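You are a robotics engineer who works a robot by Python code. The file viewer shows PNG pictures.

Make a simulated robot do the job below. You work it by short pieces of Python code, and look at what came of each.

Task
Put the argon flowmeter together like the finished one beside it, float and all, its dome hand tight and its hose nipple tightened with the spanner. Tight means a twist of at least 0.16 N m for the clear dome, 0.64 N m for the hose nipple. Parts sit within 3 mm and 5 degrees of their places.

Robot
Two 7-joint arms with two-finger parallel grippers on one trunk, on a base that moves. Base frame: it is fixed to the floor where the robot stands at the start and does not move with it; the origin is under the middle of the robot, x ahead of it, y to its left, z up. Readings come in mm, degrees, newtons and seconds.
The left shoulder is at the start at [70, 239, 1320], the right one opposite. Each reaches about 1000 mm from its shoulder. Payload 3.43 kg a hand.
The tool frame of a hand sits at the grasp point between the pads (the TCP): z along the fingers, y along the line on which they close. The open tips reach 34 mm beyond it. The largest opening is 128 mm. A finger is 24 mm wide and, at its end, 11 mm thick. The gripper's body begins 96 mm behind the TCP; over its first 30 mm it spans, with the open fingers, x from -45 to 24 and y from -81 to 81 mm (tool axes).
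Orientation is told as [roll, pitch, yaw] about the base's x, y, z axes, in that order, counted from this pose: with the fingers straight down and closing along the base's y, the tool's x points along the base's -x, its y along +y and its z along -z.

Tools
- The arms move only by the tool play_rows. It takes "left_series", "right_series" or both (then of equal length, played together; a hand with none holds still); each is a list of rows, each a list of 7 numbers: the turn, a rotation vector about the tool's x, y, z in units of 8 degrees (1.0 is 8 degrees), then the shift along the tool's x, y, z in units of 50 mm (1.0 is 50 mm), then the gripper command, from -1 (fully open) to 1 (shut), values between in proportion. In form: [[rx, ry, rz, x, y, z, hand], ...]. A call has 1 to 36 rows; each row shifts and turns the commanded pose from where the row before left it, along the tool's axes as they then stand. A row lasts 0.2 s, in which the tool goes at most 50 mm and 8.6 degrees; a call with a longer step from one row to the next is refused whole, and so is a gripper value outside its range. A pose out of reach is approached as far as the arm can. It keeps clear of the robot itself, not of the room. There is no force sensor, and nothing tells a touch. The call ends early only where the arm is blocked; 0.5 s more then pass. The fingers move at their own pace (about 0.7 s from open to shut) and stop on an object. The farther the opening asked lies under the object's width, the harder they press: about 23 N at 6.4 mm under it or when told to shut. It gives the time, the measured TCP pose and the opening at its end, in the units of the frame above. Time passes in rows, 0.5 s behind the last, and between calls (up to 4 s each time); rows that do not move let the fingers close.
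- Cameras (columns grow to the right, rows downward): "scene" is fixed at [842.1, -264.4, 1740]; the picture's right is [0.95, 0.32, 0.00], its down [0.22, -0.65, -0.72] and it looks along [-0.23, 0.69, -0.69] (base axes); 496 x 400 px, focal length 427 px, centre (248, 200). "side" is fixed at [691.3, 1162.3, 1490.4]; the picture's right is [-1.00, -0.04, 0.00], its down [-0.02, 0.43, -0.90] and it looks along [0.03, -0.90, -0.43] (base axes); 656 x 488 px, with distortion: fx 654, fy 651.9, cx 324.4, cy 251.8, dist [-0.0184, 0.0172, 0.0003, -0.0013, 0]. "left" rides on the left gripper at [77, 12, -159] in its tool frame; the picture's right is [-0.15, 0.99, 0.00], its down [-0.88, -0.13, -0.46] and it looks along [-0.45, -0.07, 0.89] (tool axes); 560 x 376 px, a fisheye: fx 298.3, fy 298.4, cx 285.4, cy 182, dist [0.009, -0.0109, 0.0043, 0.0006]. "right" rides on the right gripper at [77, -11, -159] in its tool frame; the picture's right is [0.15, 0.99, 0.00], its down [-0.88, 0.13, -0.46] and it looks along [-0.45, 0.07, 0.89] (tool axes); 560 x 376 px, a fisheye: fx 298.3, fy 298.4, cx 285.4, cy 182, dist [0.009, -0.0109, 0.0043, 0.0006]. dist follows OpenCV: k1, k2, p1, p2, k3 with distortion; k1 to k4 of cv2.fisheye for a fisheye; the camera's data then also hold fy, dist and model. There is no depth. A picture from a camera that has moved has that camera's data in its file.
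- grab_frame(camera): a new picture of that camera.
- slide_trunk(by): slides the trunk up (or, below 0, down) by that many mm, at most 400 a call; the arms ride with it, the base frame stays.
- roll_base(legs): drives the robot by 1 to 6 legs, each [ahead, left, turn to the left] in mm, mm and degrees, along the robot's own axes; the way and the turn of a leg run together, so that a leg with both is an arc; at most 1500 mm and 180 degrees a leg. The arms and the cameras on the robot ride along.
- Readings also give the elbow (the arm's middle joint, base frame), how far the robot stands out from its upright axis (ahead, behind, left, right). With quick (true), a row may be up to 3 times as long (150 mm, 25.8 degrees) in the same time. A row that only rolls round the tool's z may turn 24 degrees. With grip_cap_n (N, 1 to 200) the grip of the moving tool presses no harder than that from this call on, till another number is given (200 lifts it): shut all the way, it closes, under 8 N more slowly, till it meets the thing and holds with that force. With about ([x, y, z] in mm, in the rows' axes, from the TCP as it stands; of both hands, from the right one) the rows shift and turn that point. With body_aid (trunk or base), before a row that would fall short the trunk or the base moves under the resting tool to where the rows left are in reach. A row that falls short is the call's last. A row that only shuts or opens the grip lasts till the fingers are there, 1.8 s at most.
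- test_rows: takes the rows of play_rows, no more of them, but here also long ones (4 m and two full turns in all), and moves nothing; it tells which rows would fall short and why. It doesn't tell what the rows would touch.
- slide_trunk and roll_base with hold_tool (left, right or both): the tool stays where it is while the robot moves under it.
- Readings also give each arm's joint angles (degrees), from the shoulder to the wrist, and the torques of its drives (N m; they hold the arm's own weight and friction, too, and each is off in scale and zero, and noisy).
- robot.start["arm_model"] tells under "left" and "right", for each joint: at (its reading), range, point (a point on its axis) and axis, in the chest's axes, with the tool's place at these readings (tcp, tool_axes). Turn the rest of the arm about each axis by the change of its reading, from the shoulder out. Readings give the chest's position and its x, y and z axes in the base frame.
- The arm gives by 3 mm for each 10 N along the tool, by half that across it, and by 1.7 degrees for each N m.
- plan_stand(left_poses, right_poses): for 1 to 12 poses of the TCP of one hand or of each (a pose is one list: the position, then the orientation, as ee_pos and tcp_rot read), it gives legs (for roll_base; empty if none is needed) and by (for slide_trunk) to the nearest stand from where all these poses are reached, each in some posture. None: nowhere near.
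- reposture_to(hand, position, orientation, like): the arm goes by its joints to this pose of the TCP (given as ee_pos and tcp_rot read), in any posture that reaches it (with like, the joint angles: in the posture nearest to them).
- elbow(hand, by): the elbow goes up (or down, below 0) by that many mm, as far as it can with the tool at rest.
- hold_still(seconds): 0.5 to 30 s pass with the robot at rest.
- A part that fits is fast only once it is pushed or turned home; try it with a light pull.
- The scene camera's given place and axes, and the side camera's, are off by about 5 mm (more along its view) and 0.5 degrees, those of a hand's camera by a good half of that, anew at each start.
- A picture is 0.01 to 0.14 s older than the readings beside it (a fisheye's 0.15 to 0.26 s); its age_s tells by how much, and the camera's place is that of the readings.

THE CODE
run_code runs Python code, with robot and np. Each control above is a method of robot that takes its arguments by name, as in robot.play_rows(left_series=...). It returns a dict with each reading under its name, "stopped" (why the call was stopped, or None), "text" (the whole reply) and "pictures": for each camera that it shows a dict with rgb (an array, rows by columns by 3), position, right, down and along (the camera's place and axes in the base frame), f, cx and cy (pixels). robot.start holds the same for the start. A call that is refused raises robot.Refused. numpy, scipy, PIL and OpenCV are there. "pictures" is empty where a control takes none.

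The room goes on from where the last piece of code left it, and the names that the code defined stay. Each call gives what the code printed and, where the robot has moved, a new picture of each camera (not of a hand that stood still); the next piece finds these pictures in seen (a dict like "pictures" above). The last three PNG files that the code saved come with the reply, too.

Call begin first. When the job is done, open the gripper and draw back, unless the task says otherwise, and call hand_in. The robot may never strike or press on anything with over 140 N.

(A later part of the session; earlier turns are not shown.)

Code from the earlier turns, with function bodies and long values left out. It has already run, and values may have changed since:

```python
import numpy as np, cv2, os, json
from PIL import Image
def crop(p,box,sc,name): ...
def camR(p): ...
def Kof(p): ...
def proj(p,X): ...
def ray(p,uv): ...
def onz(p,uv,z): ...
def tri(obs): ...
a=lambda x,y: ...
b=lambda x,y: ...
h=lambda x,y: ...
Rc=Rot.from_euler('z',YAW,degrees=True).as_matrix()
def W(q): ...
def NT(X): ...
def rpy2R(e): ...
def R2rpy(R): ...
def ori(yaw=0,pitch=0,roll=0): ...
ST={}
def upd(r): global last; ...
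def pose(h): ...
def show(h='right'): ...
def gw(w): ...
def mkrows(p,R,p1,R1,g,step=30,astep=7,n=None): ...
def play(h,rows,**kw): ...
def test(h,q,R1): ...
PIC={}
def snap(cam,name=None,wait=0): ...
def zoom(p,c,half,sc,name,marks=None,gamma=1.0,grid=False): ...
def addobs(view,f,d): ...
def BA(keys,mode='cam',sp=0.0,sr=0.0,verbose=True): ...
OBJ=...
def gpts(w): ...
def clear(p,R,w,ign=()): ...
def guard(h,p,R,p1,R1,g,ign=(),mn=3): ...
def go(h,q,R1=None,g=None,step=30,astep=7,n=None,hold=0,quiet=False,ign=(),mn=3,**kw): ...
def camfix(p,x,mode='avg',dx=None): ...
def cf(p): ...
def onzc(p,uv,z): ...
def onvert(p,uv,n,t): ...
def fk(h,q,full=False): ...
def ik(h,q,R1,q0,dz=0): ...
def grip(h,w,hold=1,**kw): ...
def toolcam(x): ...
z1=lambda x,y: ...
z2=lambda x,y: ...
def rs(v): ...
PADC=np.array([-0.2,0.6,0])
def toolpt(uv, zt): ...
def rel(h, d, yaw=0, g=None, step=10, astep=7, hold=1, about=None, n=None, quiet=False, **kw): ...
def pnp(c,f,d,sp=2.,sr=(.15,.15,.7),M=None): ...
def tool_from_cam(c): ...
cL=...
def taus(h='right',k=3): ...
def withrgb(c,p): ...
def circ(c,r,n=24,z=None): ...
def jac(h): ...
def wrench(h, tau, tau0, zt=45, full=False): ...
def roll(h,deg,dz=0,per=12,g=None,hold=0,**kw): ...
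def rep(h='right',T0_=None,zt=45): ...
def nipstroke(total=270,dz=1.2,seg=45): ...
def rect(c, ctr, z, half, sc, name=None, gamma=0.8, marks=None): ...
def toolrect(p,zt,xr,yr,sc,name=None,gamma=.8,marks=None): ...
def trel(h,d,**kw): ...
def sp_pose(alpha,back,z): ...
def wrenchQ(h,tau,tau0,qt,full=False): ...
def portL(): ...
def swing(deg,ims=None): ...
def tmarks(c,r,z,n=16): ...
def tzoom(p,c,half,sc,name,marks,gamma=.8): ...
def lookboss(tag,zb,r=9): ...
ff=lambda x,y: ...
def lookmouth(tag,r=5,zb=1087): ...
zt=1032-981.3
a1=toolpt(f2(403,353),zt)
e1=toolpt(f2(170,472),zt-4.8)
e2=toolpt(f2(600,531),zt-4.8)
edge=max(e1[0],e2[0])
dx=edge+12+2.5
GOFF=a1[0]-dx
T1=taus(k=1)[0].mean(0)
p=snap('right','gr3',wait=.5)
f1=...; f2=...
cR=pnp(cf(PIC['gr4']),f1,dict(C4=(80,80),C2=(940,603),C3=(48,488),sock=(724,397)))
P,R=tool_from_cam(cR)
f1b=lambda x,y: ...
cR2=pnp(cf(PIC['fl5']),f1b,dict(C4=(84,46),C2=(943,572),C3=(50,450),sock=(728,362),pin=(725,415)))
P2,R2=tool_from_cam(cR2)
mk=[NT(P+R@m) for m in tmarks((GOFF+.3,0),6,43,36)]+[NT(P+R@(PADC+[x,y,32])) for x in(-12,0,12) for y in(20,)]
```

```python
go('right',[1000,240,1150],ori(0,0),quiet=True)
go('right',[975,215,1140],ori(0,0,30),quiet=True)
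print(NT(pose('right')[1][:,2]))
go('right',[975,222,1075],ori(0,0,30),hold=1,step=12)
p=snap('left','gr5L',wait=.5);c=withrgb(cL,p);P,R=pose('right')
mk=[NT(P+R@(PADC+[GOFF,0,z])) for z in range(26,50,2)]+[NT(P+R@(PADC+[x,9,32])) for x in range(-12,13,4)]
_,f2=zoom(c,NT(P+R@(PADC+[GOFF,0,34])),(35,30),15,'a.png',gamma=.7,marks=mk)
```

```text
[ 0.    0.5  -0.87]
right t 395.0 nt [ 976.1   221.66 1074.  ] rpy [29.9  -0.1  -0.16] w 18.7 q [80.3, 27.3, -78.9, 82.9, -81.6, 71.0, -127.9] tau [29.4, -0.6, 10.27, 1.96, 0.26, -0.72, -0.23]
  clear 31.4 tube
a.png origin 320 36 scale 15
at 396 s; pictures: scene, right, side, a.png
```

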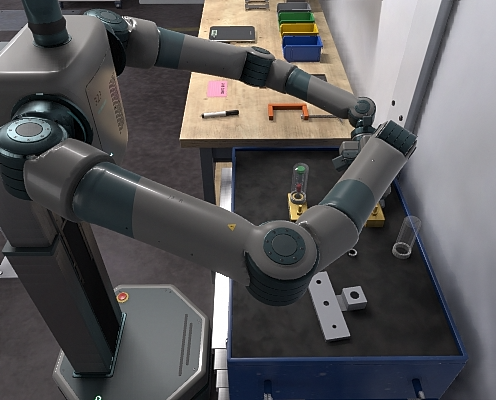

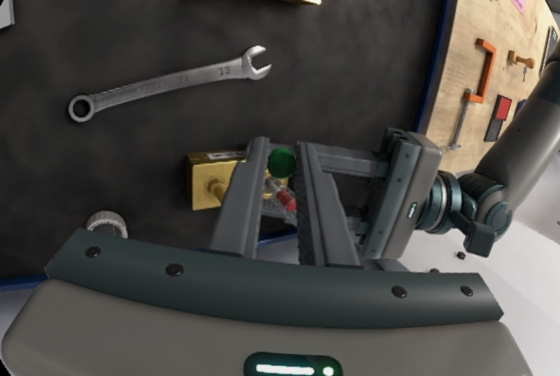

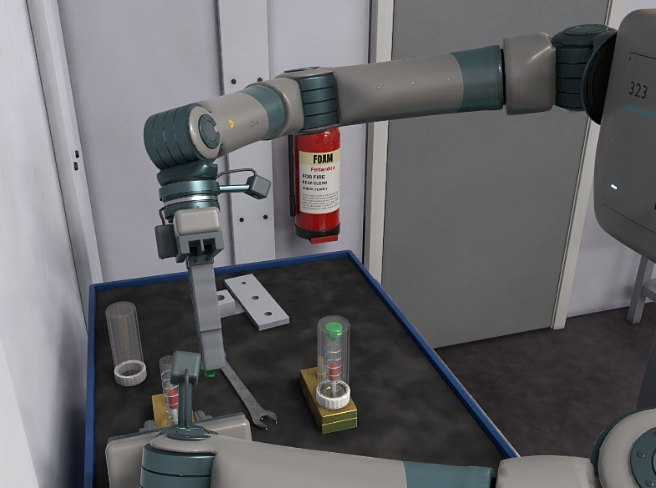

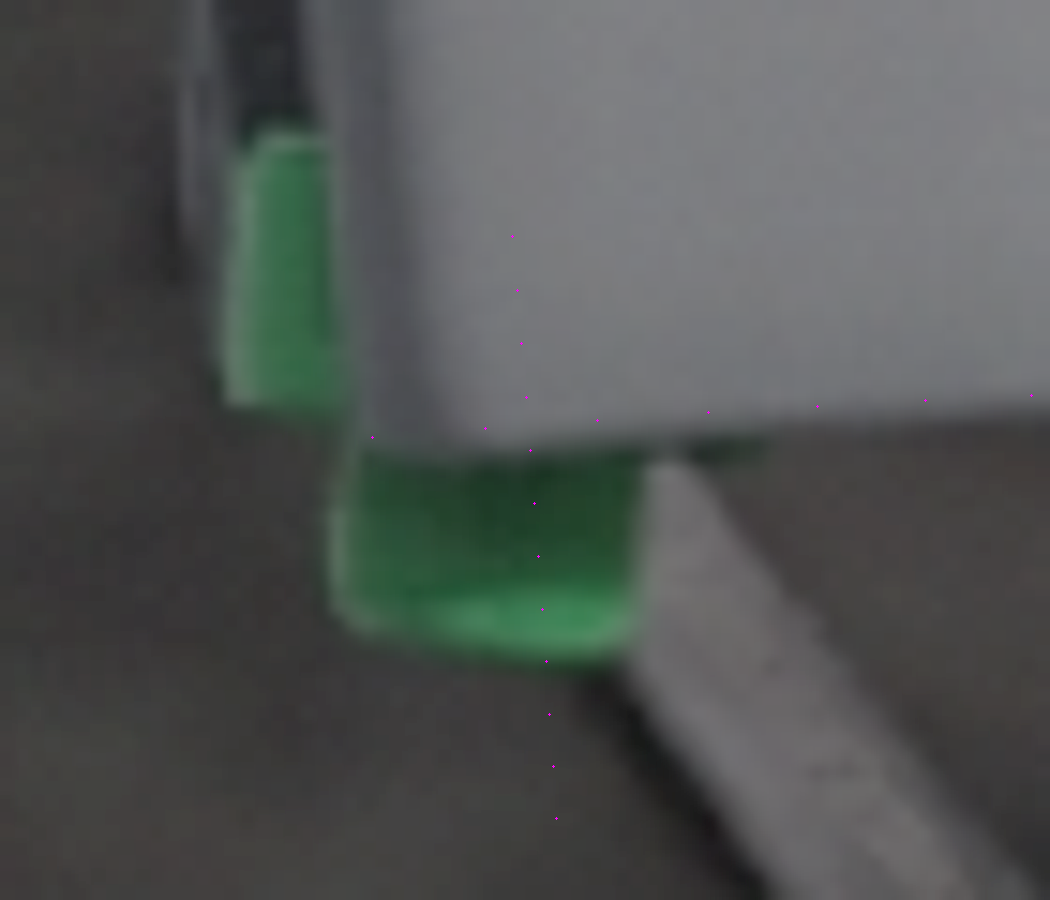

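```python
TIP=np.array([-6.6,0,42.3])+PADC
go('right',[975,215,1140],ori(0,0,30),quiet=True)
go('right',[1000,230,1150],ori(0,0),quiet=True)
Rg=ori(0,8.6);q=np.array([1027.6,261.6,1105])-NT(Rg@TIP);print(q)
test('right',q,Rg);print(ik('right',q,Rg,np.array(ST['right_joint angles'])))
go('right',q,Rg,hold=1,step=15)
rel('right',[0,0,-16],step=6)
f1,f2=lookmouth('gr6')
```

```text
[1027.2   261.   1147.84]
every row is in reach
(array([  95.01,   -3.21,  -88.84,   36.5 ,  -82.28,  101.11, -139.48]), np.float64(5.423673666296835e-05))
right t 400.3 nt [1027.04  261.08 1147.4 ] rpy [0.   9.   0.04] w 18.7 q [95.4, -1.7, -89.2, 39.4, -81.2, 100.9, -138.0] tau [33.15, 0.04, 7.4, 0.69, 0.26, -0.12, -0.27]
  clear 29.4 tube
right t 401.4 nt [1027.26  261.43 1133.  ] rpy [0.1  9.1  0.04] w 18.7 q [94.3, -1.5, -89.5, 40.0, -81.6, 99.9, -137.8] tau [32.94, -0.78, 6.42, -0.07, 0.03, -0.17, -0.3]
a.png origin 210 82 scale 10
b.png origin 218 0 scale 12
at 402 s; pictures: scene, right, side, a.png, b.png
```

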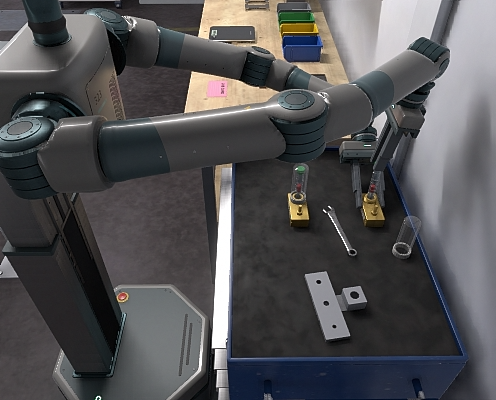

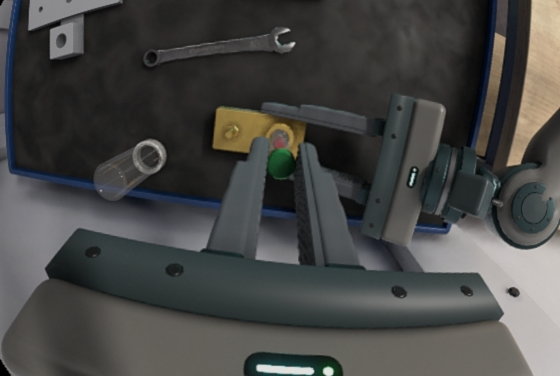

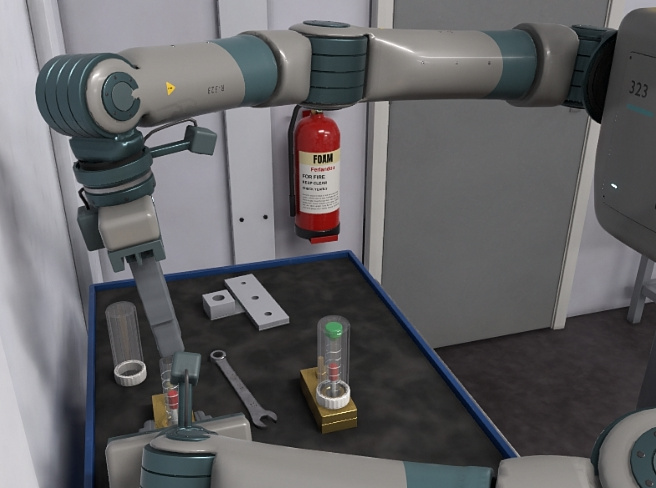

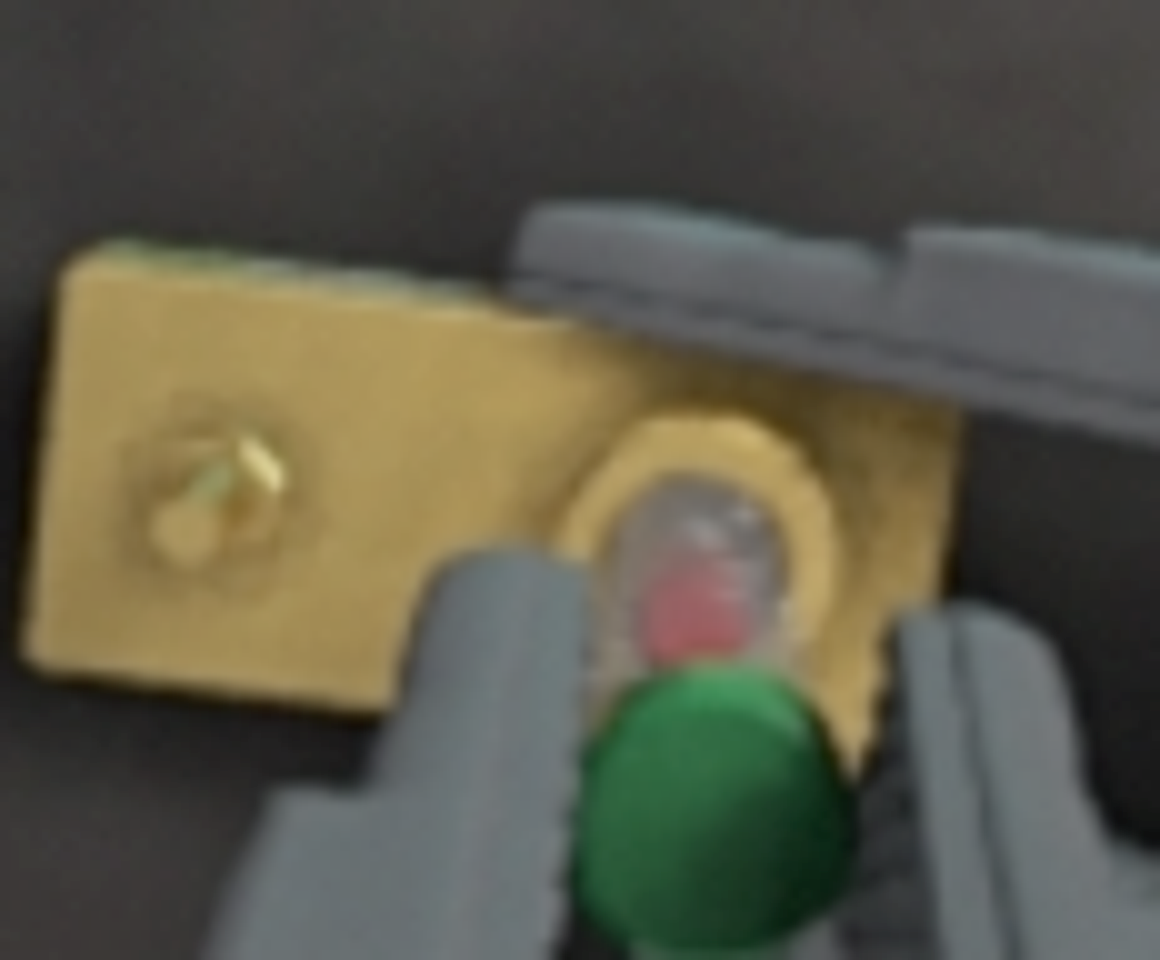

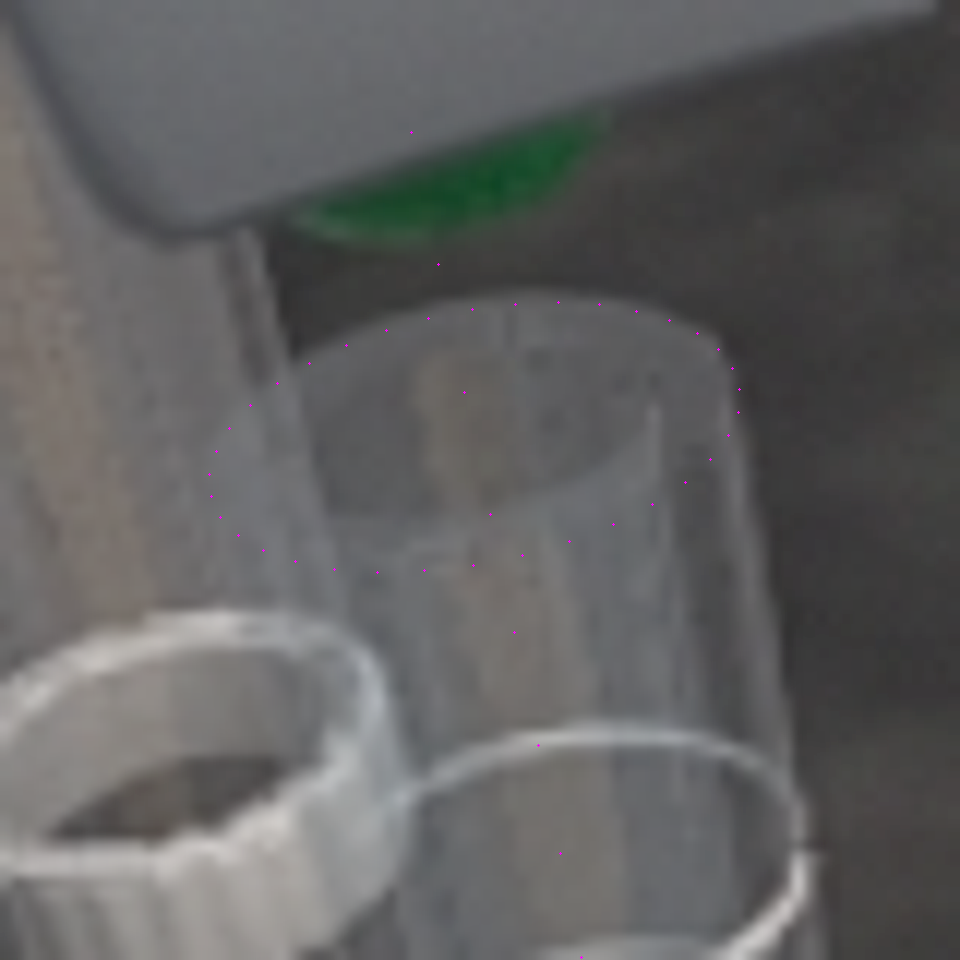

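```python
cR=pnp(cf(PIC['gr6']),f1,dict(C4=(62,264),C3=(22,667),sock=(697,558)))
P,R=tool_from_cam(cR);S=NT(P+R@TIP);print('tip',S,R2rpy(Rc.T@R))
rel('right',[1.0,np.clip(262.6-S[1],-2,2),0],quiet=True)
rel('right',[0,0,-6],step=2);T1=taus(k=2)[0].mean(0)
f1,f2=lookmouth('gr7')
```

```text
pnp [-0.5   0.29 -0.5   0.03  0.02 -0.73] res [-0.1 -0.6  0.4  0.3 -0.3  0.2]
tip [1028.08  263.06 1089.56] [ 0.12  9.01 -0.7 ]
right t 403.7 nt [1027.76  260.72 1126.2 ] rpy [0.1  9.   0.04] w 18.7 q [93.8, -1.4, -89.7, 40.0, -81.9, 99.4, -138.0] tau [32.68, -0.44, 6.87, 0.36, 0.14, -0.18, -0.28]
a.png origin 210 82 scale 10
b.png origin 218 0 scale 12
at 405 s; pictures: scene, right, side, a.png, b.png
```

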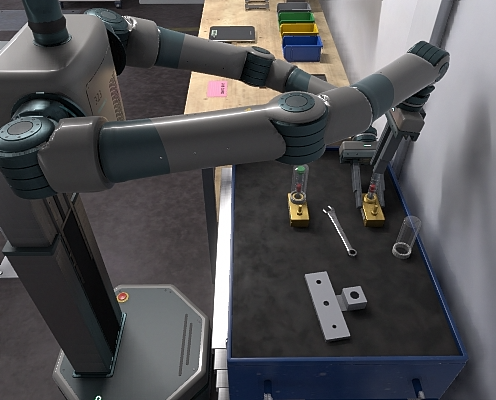

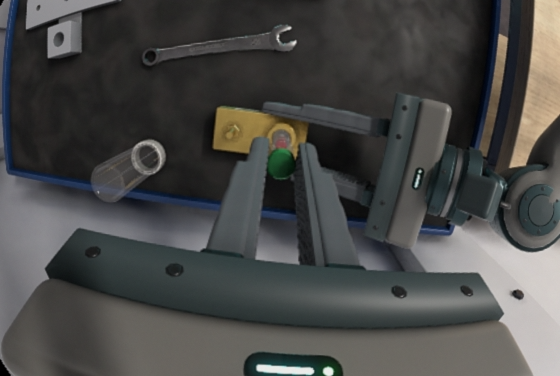

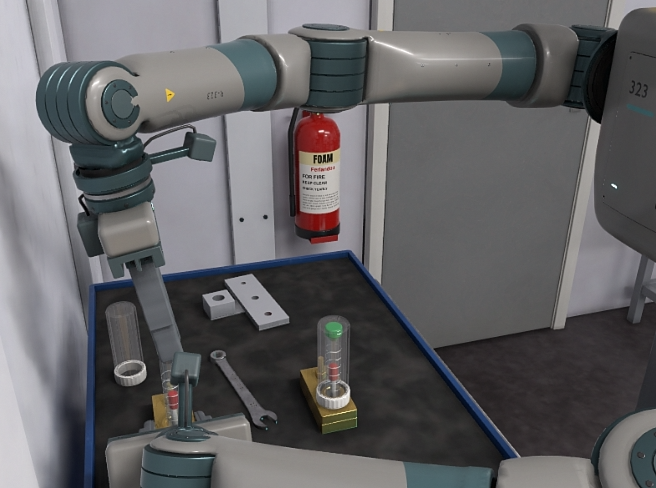

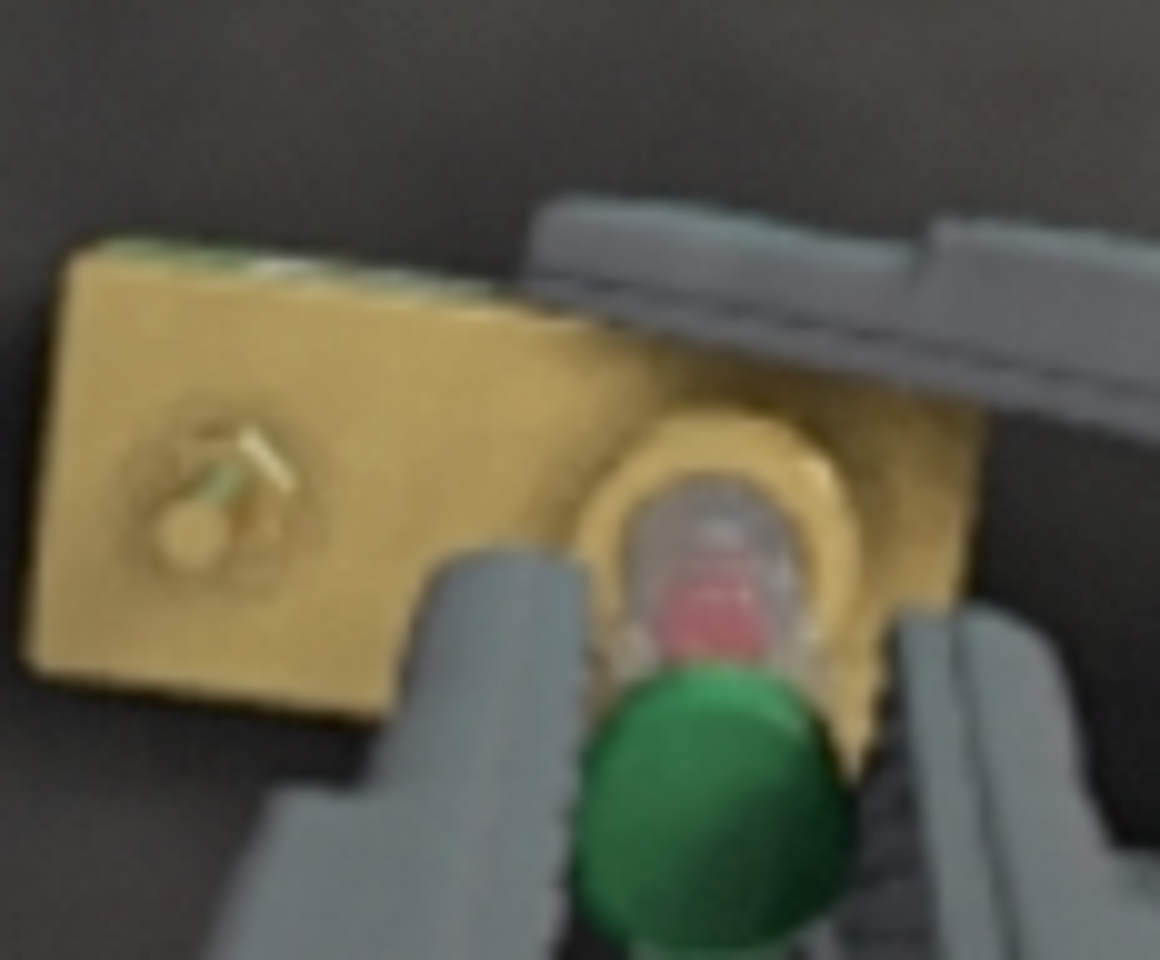

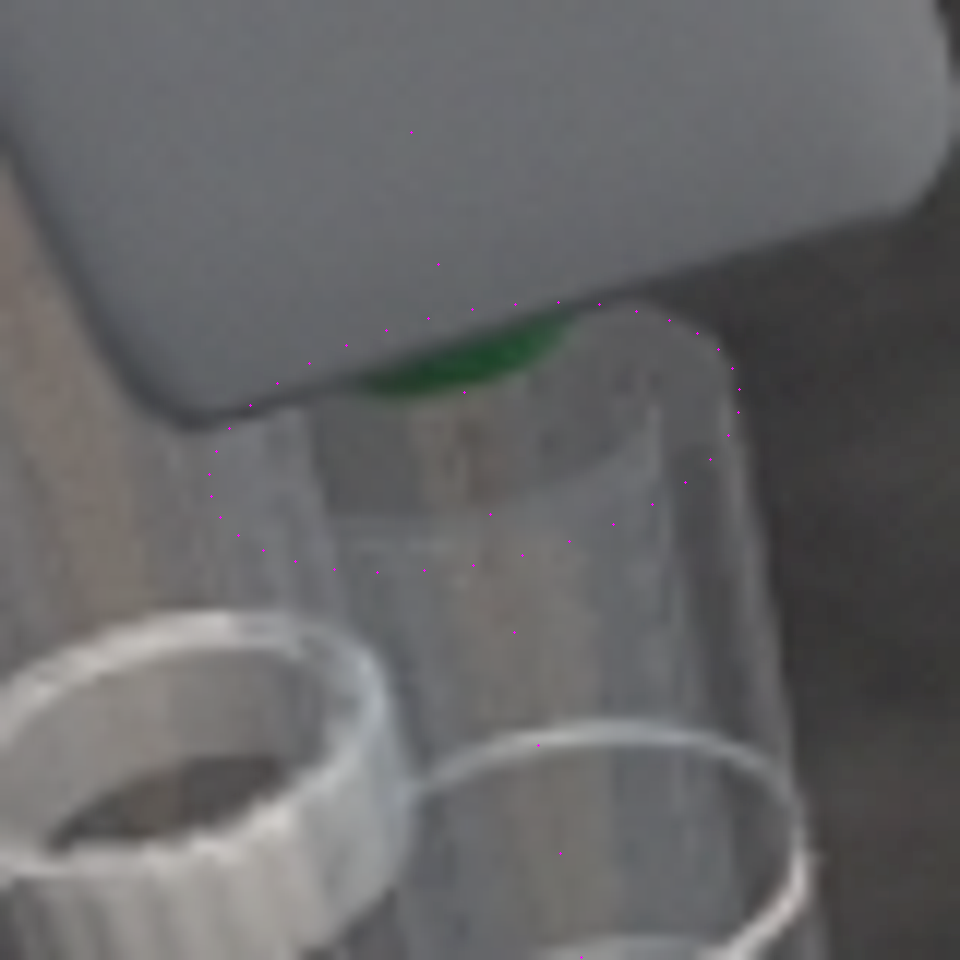

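```python
ims=[]
for i in range(9):
    rel('right',[0,0,-2],step=1,quiet=True);rep(T0_=T1,zt=42)
    p=snap('left');ims.append(zoom(p,(258,45),(32,35),5,None,gamma=.7)[0])
    if wrench('right',ST['right_joint torques'],T1,42)[2]<-5: break
Image.fromarray(np.hstack(ims[-5:])).save('a.png')
```

```text
p [1027.8  260.5 1124.9] rpy [0.1 9.  0. ] q7 -137.9 w 18.7 tau [32.9   0.1   7.26 -0.15  0.1   0.06 -0.25] F [-0.25 -0.41 -0.25 -0.08]
p [1027.9  260.7 1122.2] rpy [0.1 9.  0. ] q7 -138.0 w 18.7 tau [33.   -0.45  6.71  0.81  0.03 -0.12 -0.27] F [ 0.21 -0.06 -1.01 -0.04]
p [1027.3  261.8 1120.2] rpy [0.1 9.  0. ] q7 -137.8 w 18.7 tau [33.39 -0.4   6.91  0.08  0.11 -0.13 -0.16] F [ 0.18  0.09 -0.23 -0.16]
p [1027.   260.8 1119.5] rpy [0.1 9.  0. ] q7 -137.9 w 18.7 tau [32.9  -1.56  6.71 -0.25  0.06 -0.18 -0.31] F [ 0.37  0.15 -1.07 -0.01]
p [1028.4  259.9 1116.1] rpy [0.1 9.  0. ] q7 -138.0 w 18.7 tau [33.11 -0.5   6.88  0.46  0.01 -0.21 -0.21] F [ 0.53  0.09 -0.81 -0.1 ]
p [1028.3  260.2 1116. ] rpy [0.1 9.1 0. ] q7 -138.2 w 18.7 tau [30.33 -0.78  6.15 -0.48 -0.11 -0.26 -0.3 ] F [ 0.49 -0.16 -4.6  -0.03]
p [1028.4  260.3 1115.8] rpy [0.1 9.1 0. ] q7 -138.4 w 18.7 tau [28.16 -1.31  5.38  0.05 -0.14 -0.48 -0.32] F [ 0.57  0.36 -8.16  0.  ]
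at 411 s; pictures: scene, right, side, a.png
```

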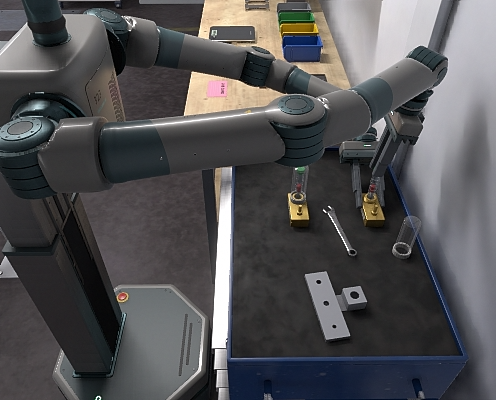

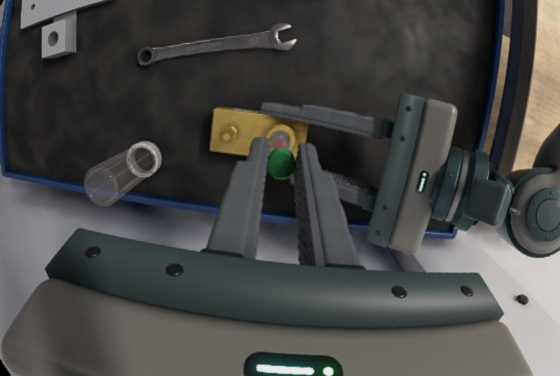

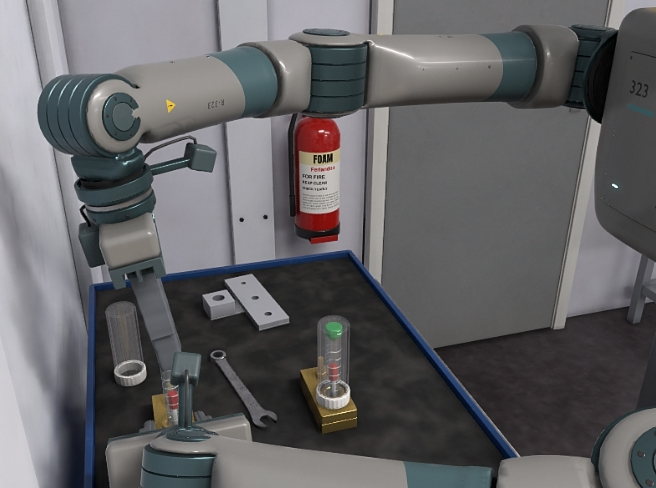

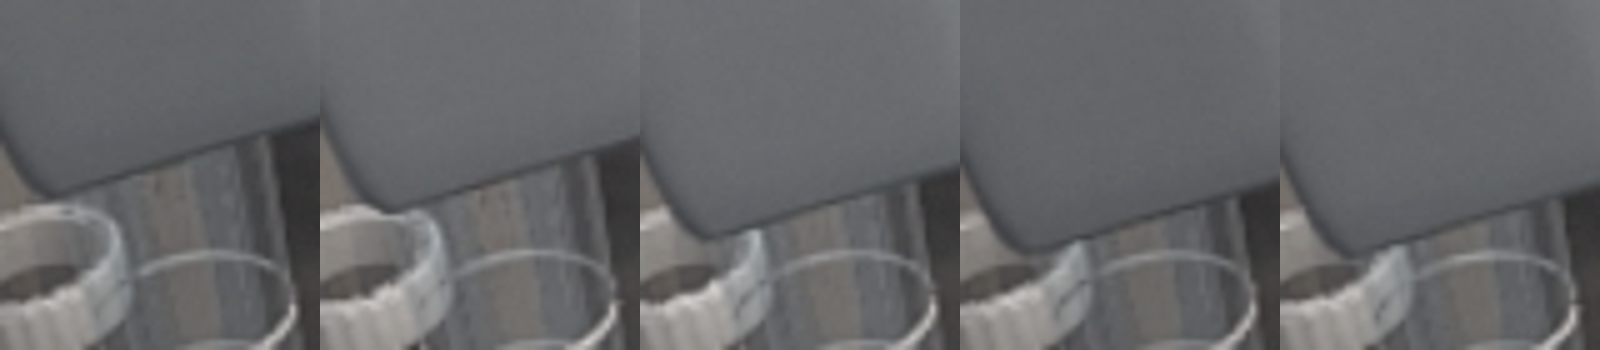

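```python
rel('right',[0,0,3],step=1.5,quiet=True);rep(T0_=T1,zt=42)
grip('right',34,hold=2)
rel('right',[0,0,40],step=10,quiet=True)
OBJ['tube']=('c',1028,262,11,1093)
go('right',[1010,200,1160],ori(0,0),quiet=True,hold=1)
p=snap('left','gr8L',wait=.5);zoom(withrgb(cL,p),(270,100),(55,100),6,'a.png',gamma=.8,marks=[[1028,262.2,z] for z in range(1000,1096,5)]+circ([1028,262.2,1093.5],10,36))
zoom(snap('side'),(250,380),(110,70),6,'b.png',gamma=.8)
```

```text
p [1028.2  260.7 1114.5] rpy [0.  9.1 0. ] q7 -138.3 w 18.7 tau [31.77 -0.44  6.75  0.29  0.04 -0.38 -0.24] F [ 0.68  0.52 -2.63 -0.08]
a.png origin 215 0 scale 6
b.png origin 140 310 scale 6
at 416 s; pictures: scene, right, side, a.png, b.png
```

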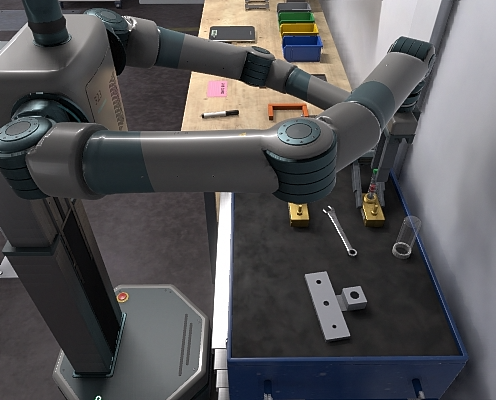

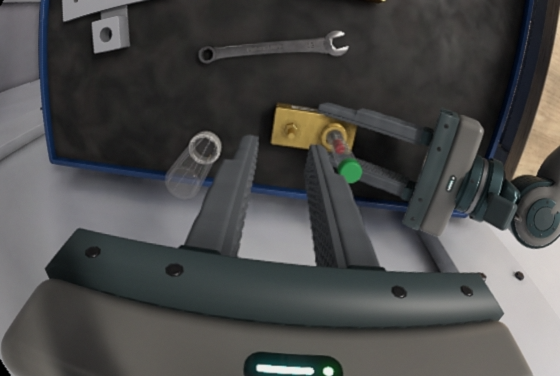

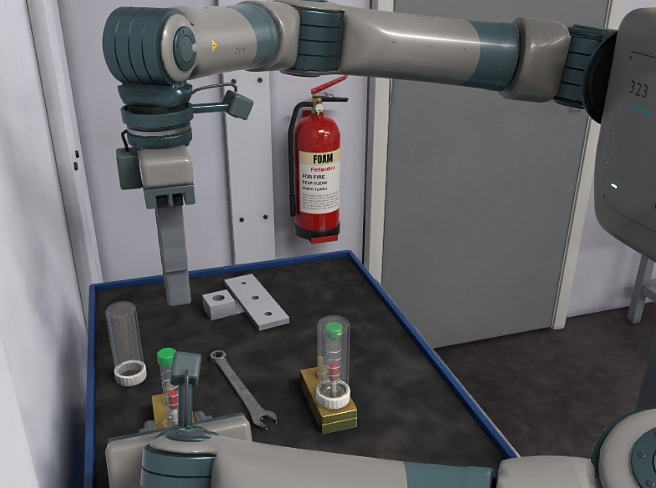

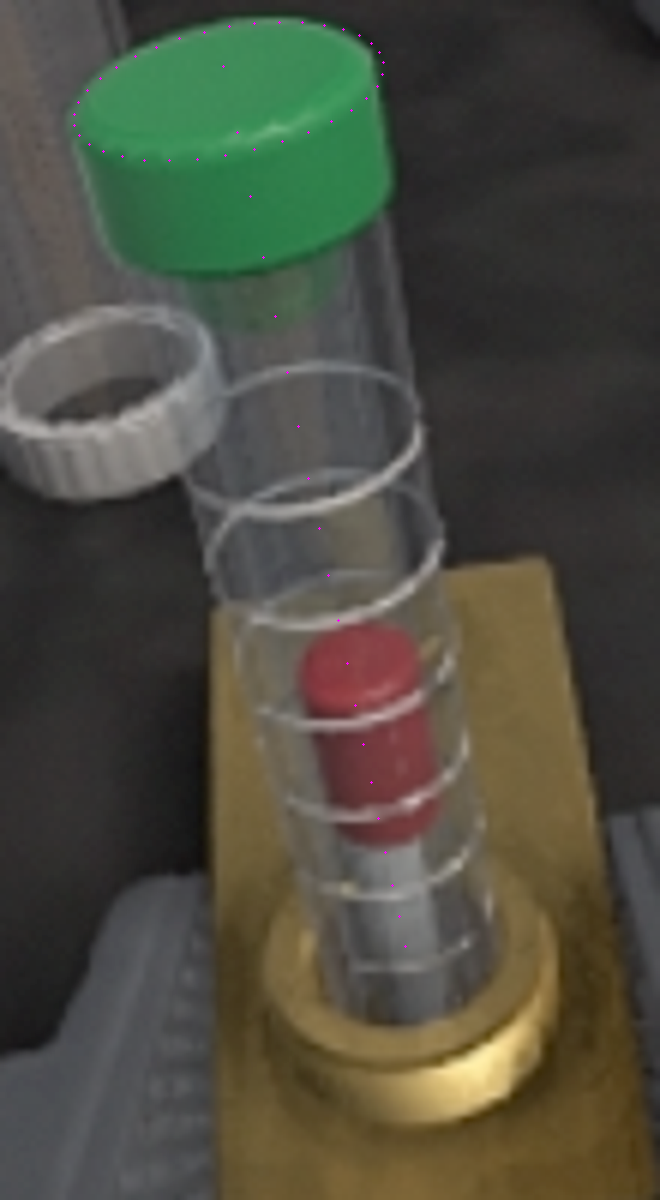

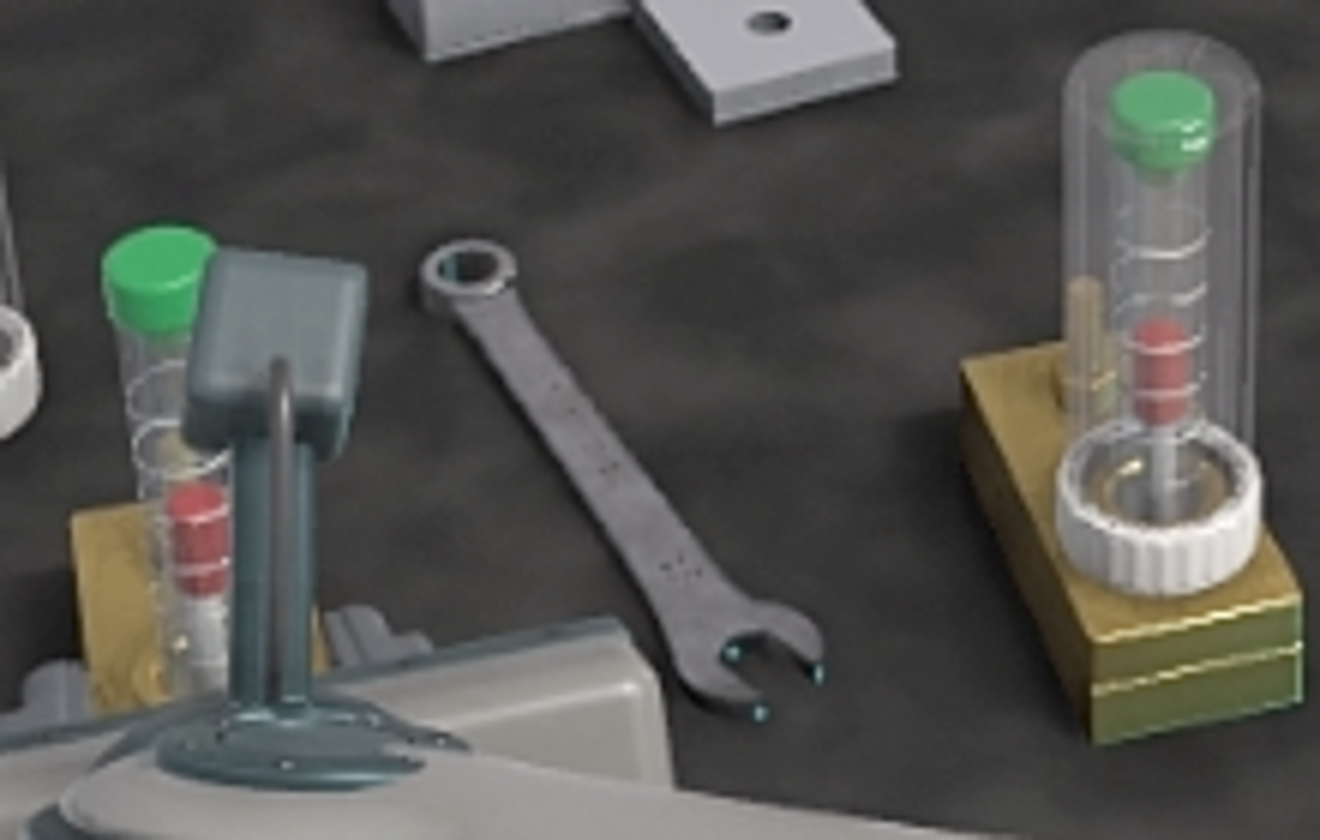

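```python
grip('left',56,hold=2)
rel('left',[0,20,0],step=5);
grip('left',None,grip_cap_n=7);grip('left',None,grip_cap_n=200);show('left')
p=snap('left','L5',wait=.5);_,fL=zoom(p,(283,120),(50,75),8,'a.png',gamma=.9)
go('right',[1040,60,1135],ori(0,0),g=gw(70),hold=1)
p=snap('right','dm1',wait=.5);_,f1=zoom(p,[1073,108,1015],(50,50),9,'b.png',gamma=.7)
go('right',[1072,108,1125],ori(0,0),hold=1,mn=3)
p=snap('right','dm2',wait=.5);_,f2=zoom(p,[1073,108,1020],(50,55),9,'c.png',gamma=.7)
```

```text
left t 418.2 nt [1027.93  293.77  993.3 ] rpy [ 0.2  60.   90.04] w 55.9 q [67.2, 25.9, -76.5, 60.7, 129.6, -57.3, 101.1] tau [31.01, 2.49, 9.21, 3.08, 0.47, -0.02, -0.04]
left t 420.3 nt [1027.9   293.68  993.3 ] rpy [-0.   59.8  89.84] w 44.0 q [67.3, 25.9, -76.6, 60.7, 129.3, -57.3, 101.2] tau [31.76, 2.5, 8.43, 3.02, 0.47, 0.41, 0.0]
a.png origin 233 45 scale 8
right t 422.8 nt [1039.75   59.07 1134.9 ] rpy [-0.    0.1   0.14] w 69.8 q [94.8, 25.2, -89.7, 65.7, -87.1, 93.7, -139.5] tau [32.31, -1.88, 9.48, -0.39, -0.07, -0.16, -0.23]
  clear 32.0 dome
b.png origin 277 109 scale 9
right t 424.8 nt [1072.53  109.51 1124.2 ] rpy [-0.1  -0.1  -0.46] w 69.8 q [93.9, 15.9, -89.9, 53.1, -87.9, 92.9, -142.4] tau [33.78, -0.62, 8.27, -0.07, 0.01, -0.16, -0.23]
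  clear 18.0 wall
c.png origin 232 72 scale 9
at 425 s; pictures: scene, right, left, side, a.png, b.png, c.png
```

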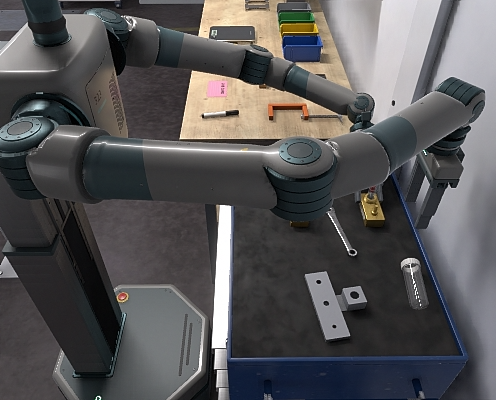

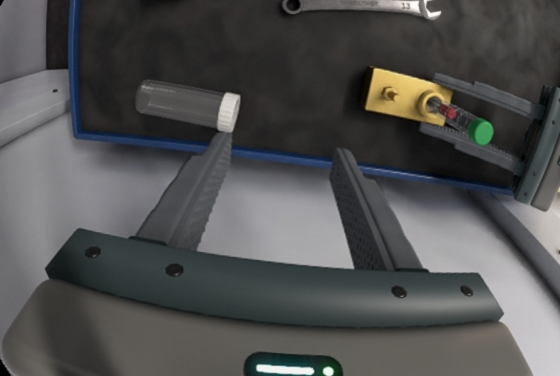

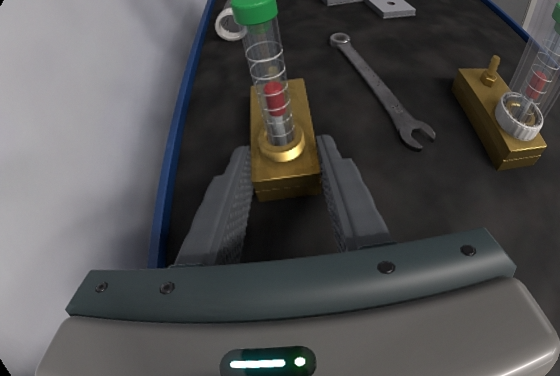

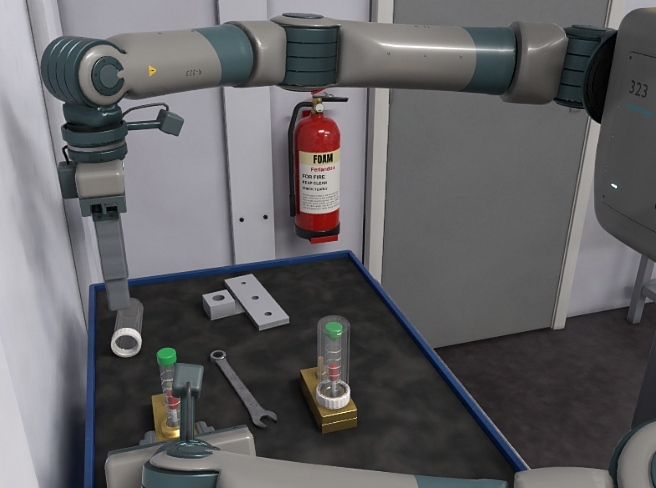

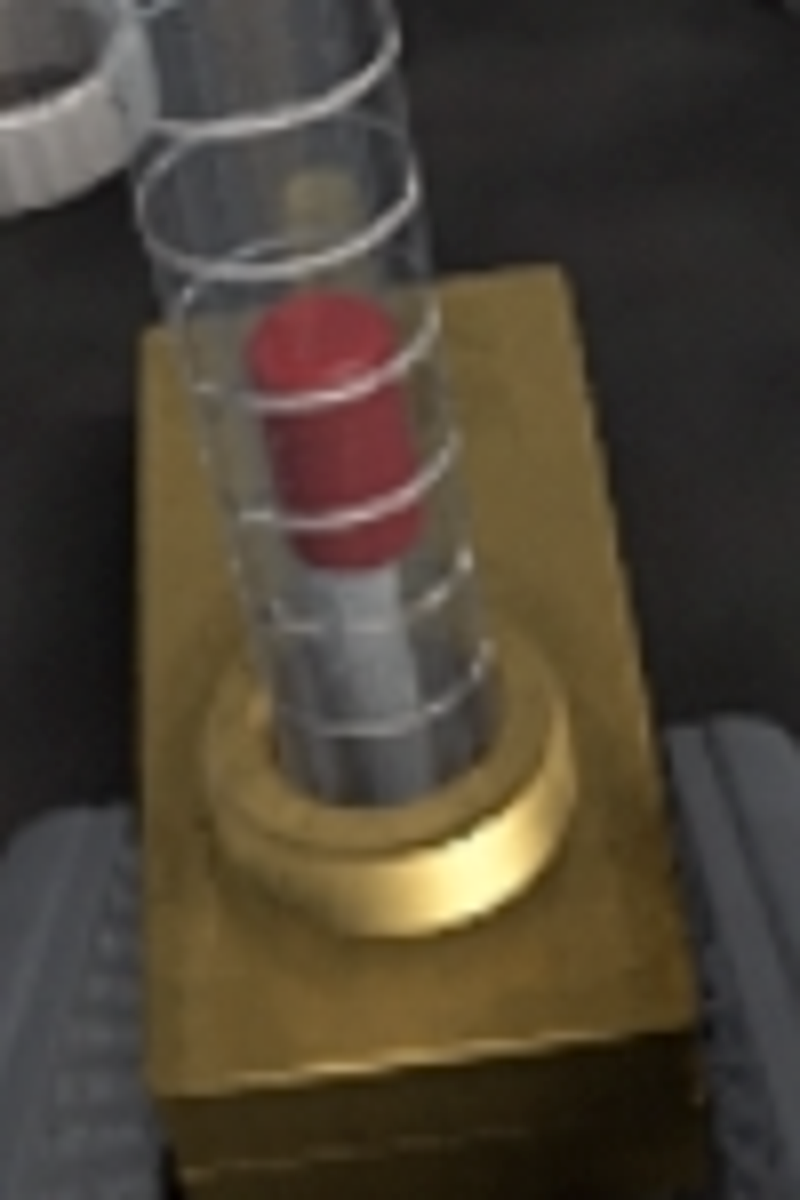

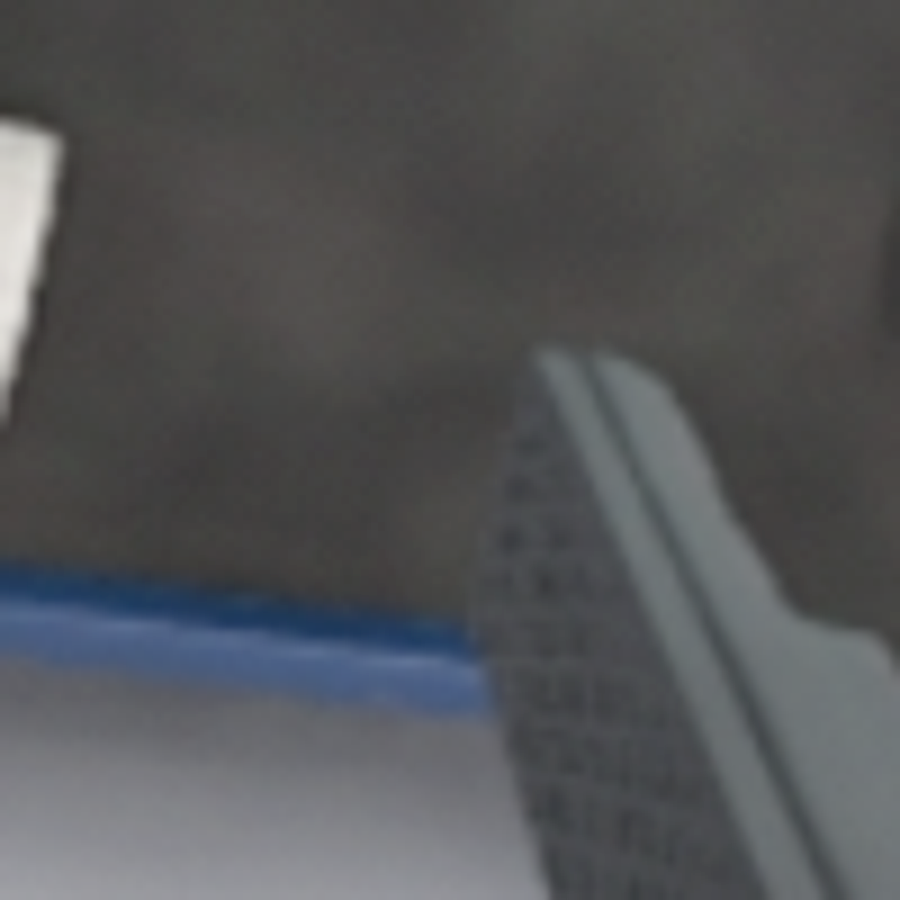

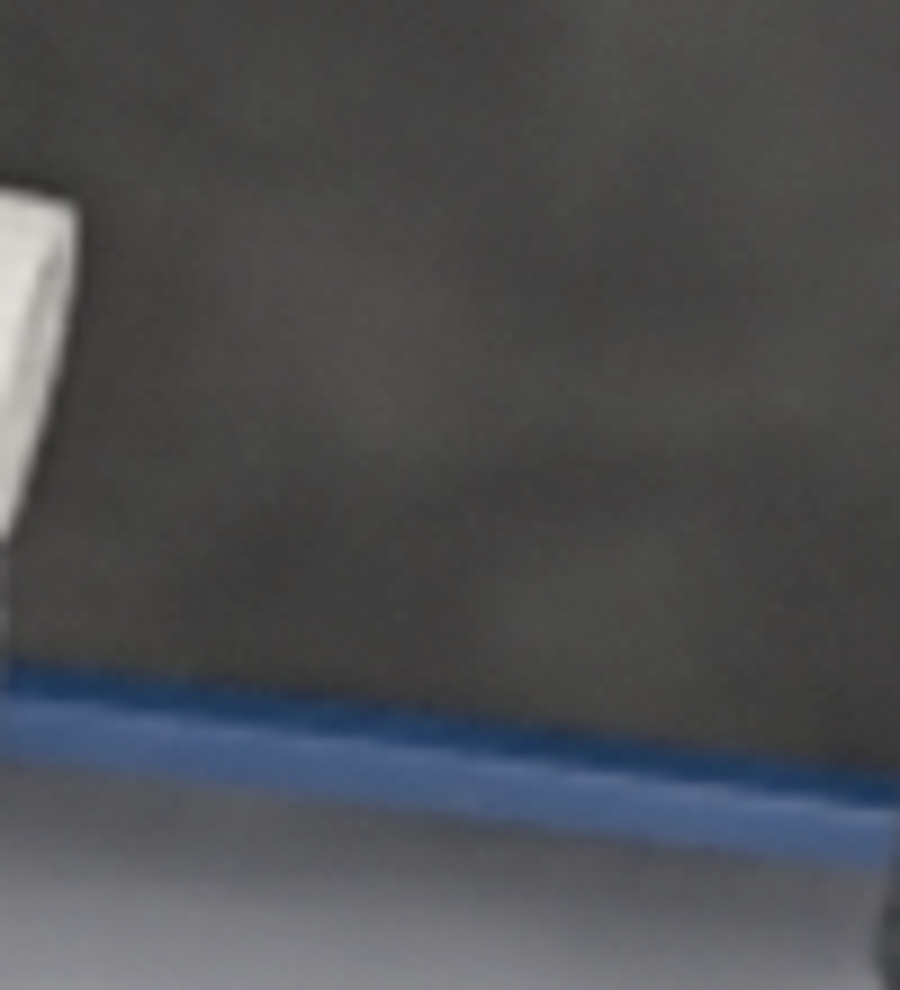

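```python
OBJ['dome']=('b',1073,0,25,60,1002)
go('right',[1065,0,1100],ori(0,0),g=gw(128),hold=1)
p=snap('right','dm3',wait=1)
A1,g1=rect(cf(p),[1070,0],980,(50,80),8,'a.png',gamma=.7)
p=snap('right','dm4',wait=2)
A2,g1=rect(cf(p),[1070,0],980,(50,80),5,None,gamma=.7);A3,_=rect(cf(PIC['dm1']),[1070,0],980,(50,80),5,None,gamma=.7)
Image.fromarray(np.hstack([A2,A3])).save('b.png')
zoom(snap('side'),(128,330),(35,40),12,'c.png',gamma=.7)
```

```text
right t 426.6 nt [1064.34   -0.17 1099.8 ] rpy [-0.1   0.1  -0.06] w 128.0 q [92.1, 27.0, -90.3, 58.5, -89.0, 91.3, -148.6] tau [32.1, -1.59, 8.7, -0.49, -0.14, -0.13, -0.32]
  clear 17.1 wall
c.png origin 93 290 scale 12
at 430 s; pictures: scene, right, side, a.png, b.png, c.png
```

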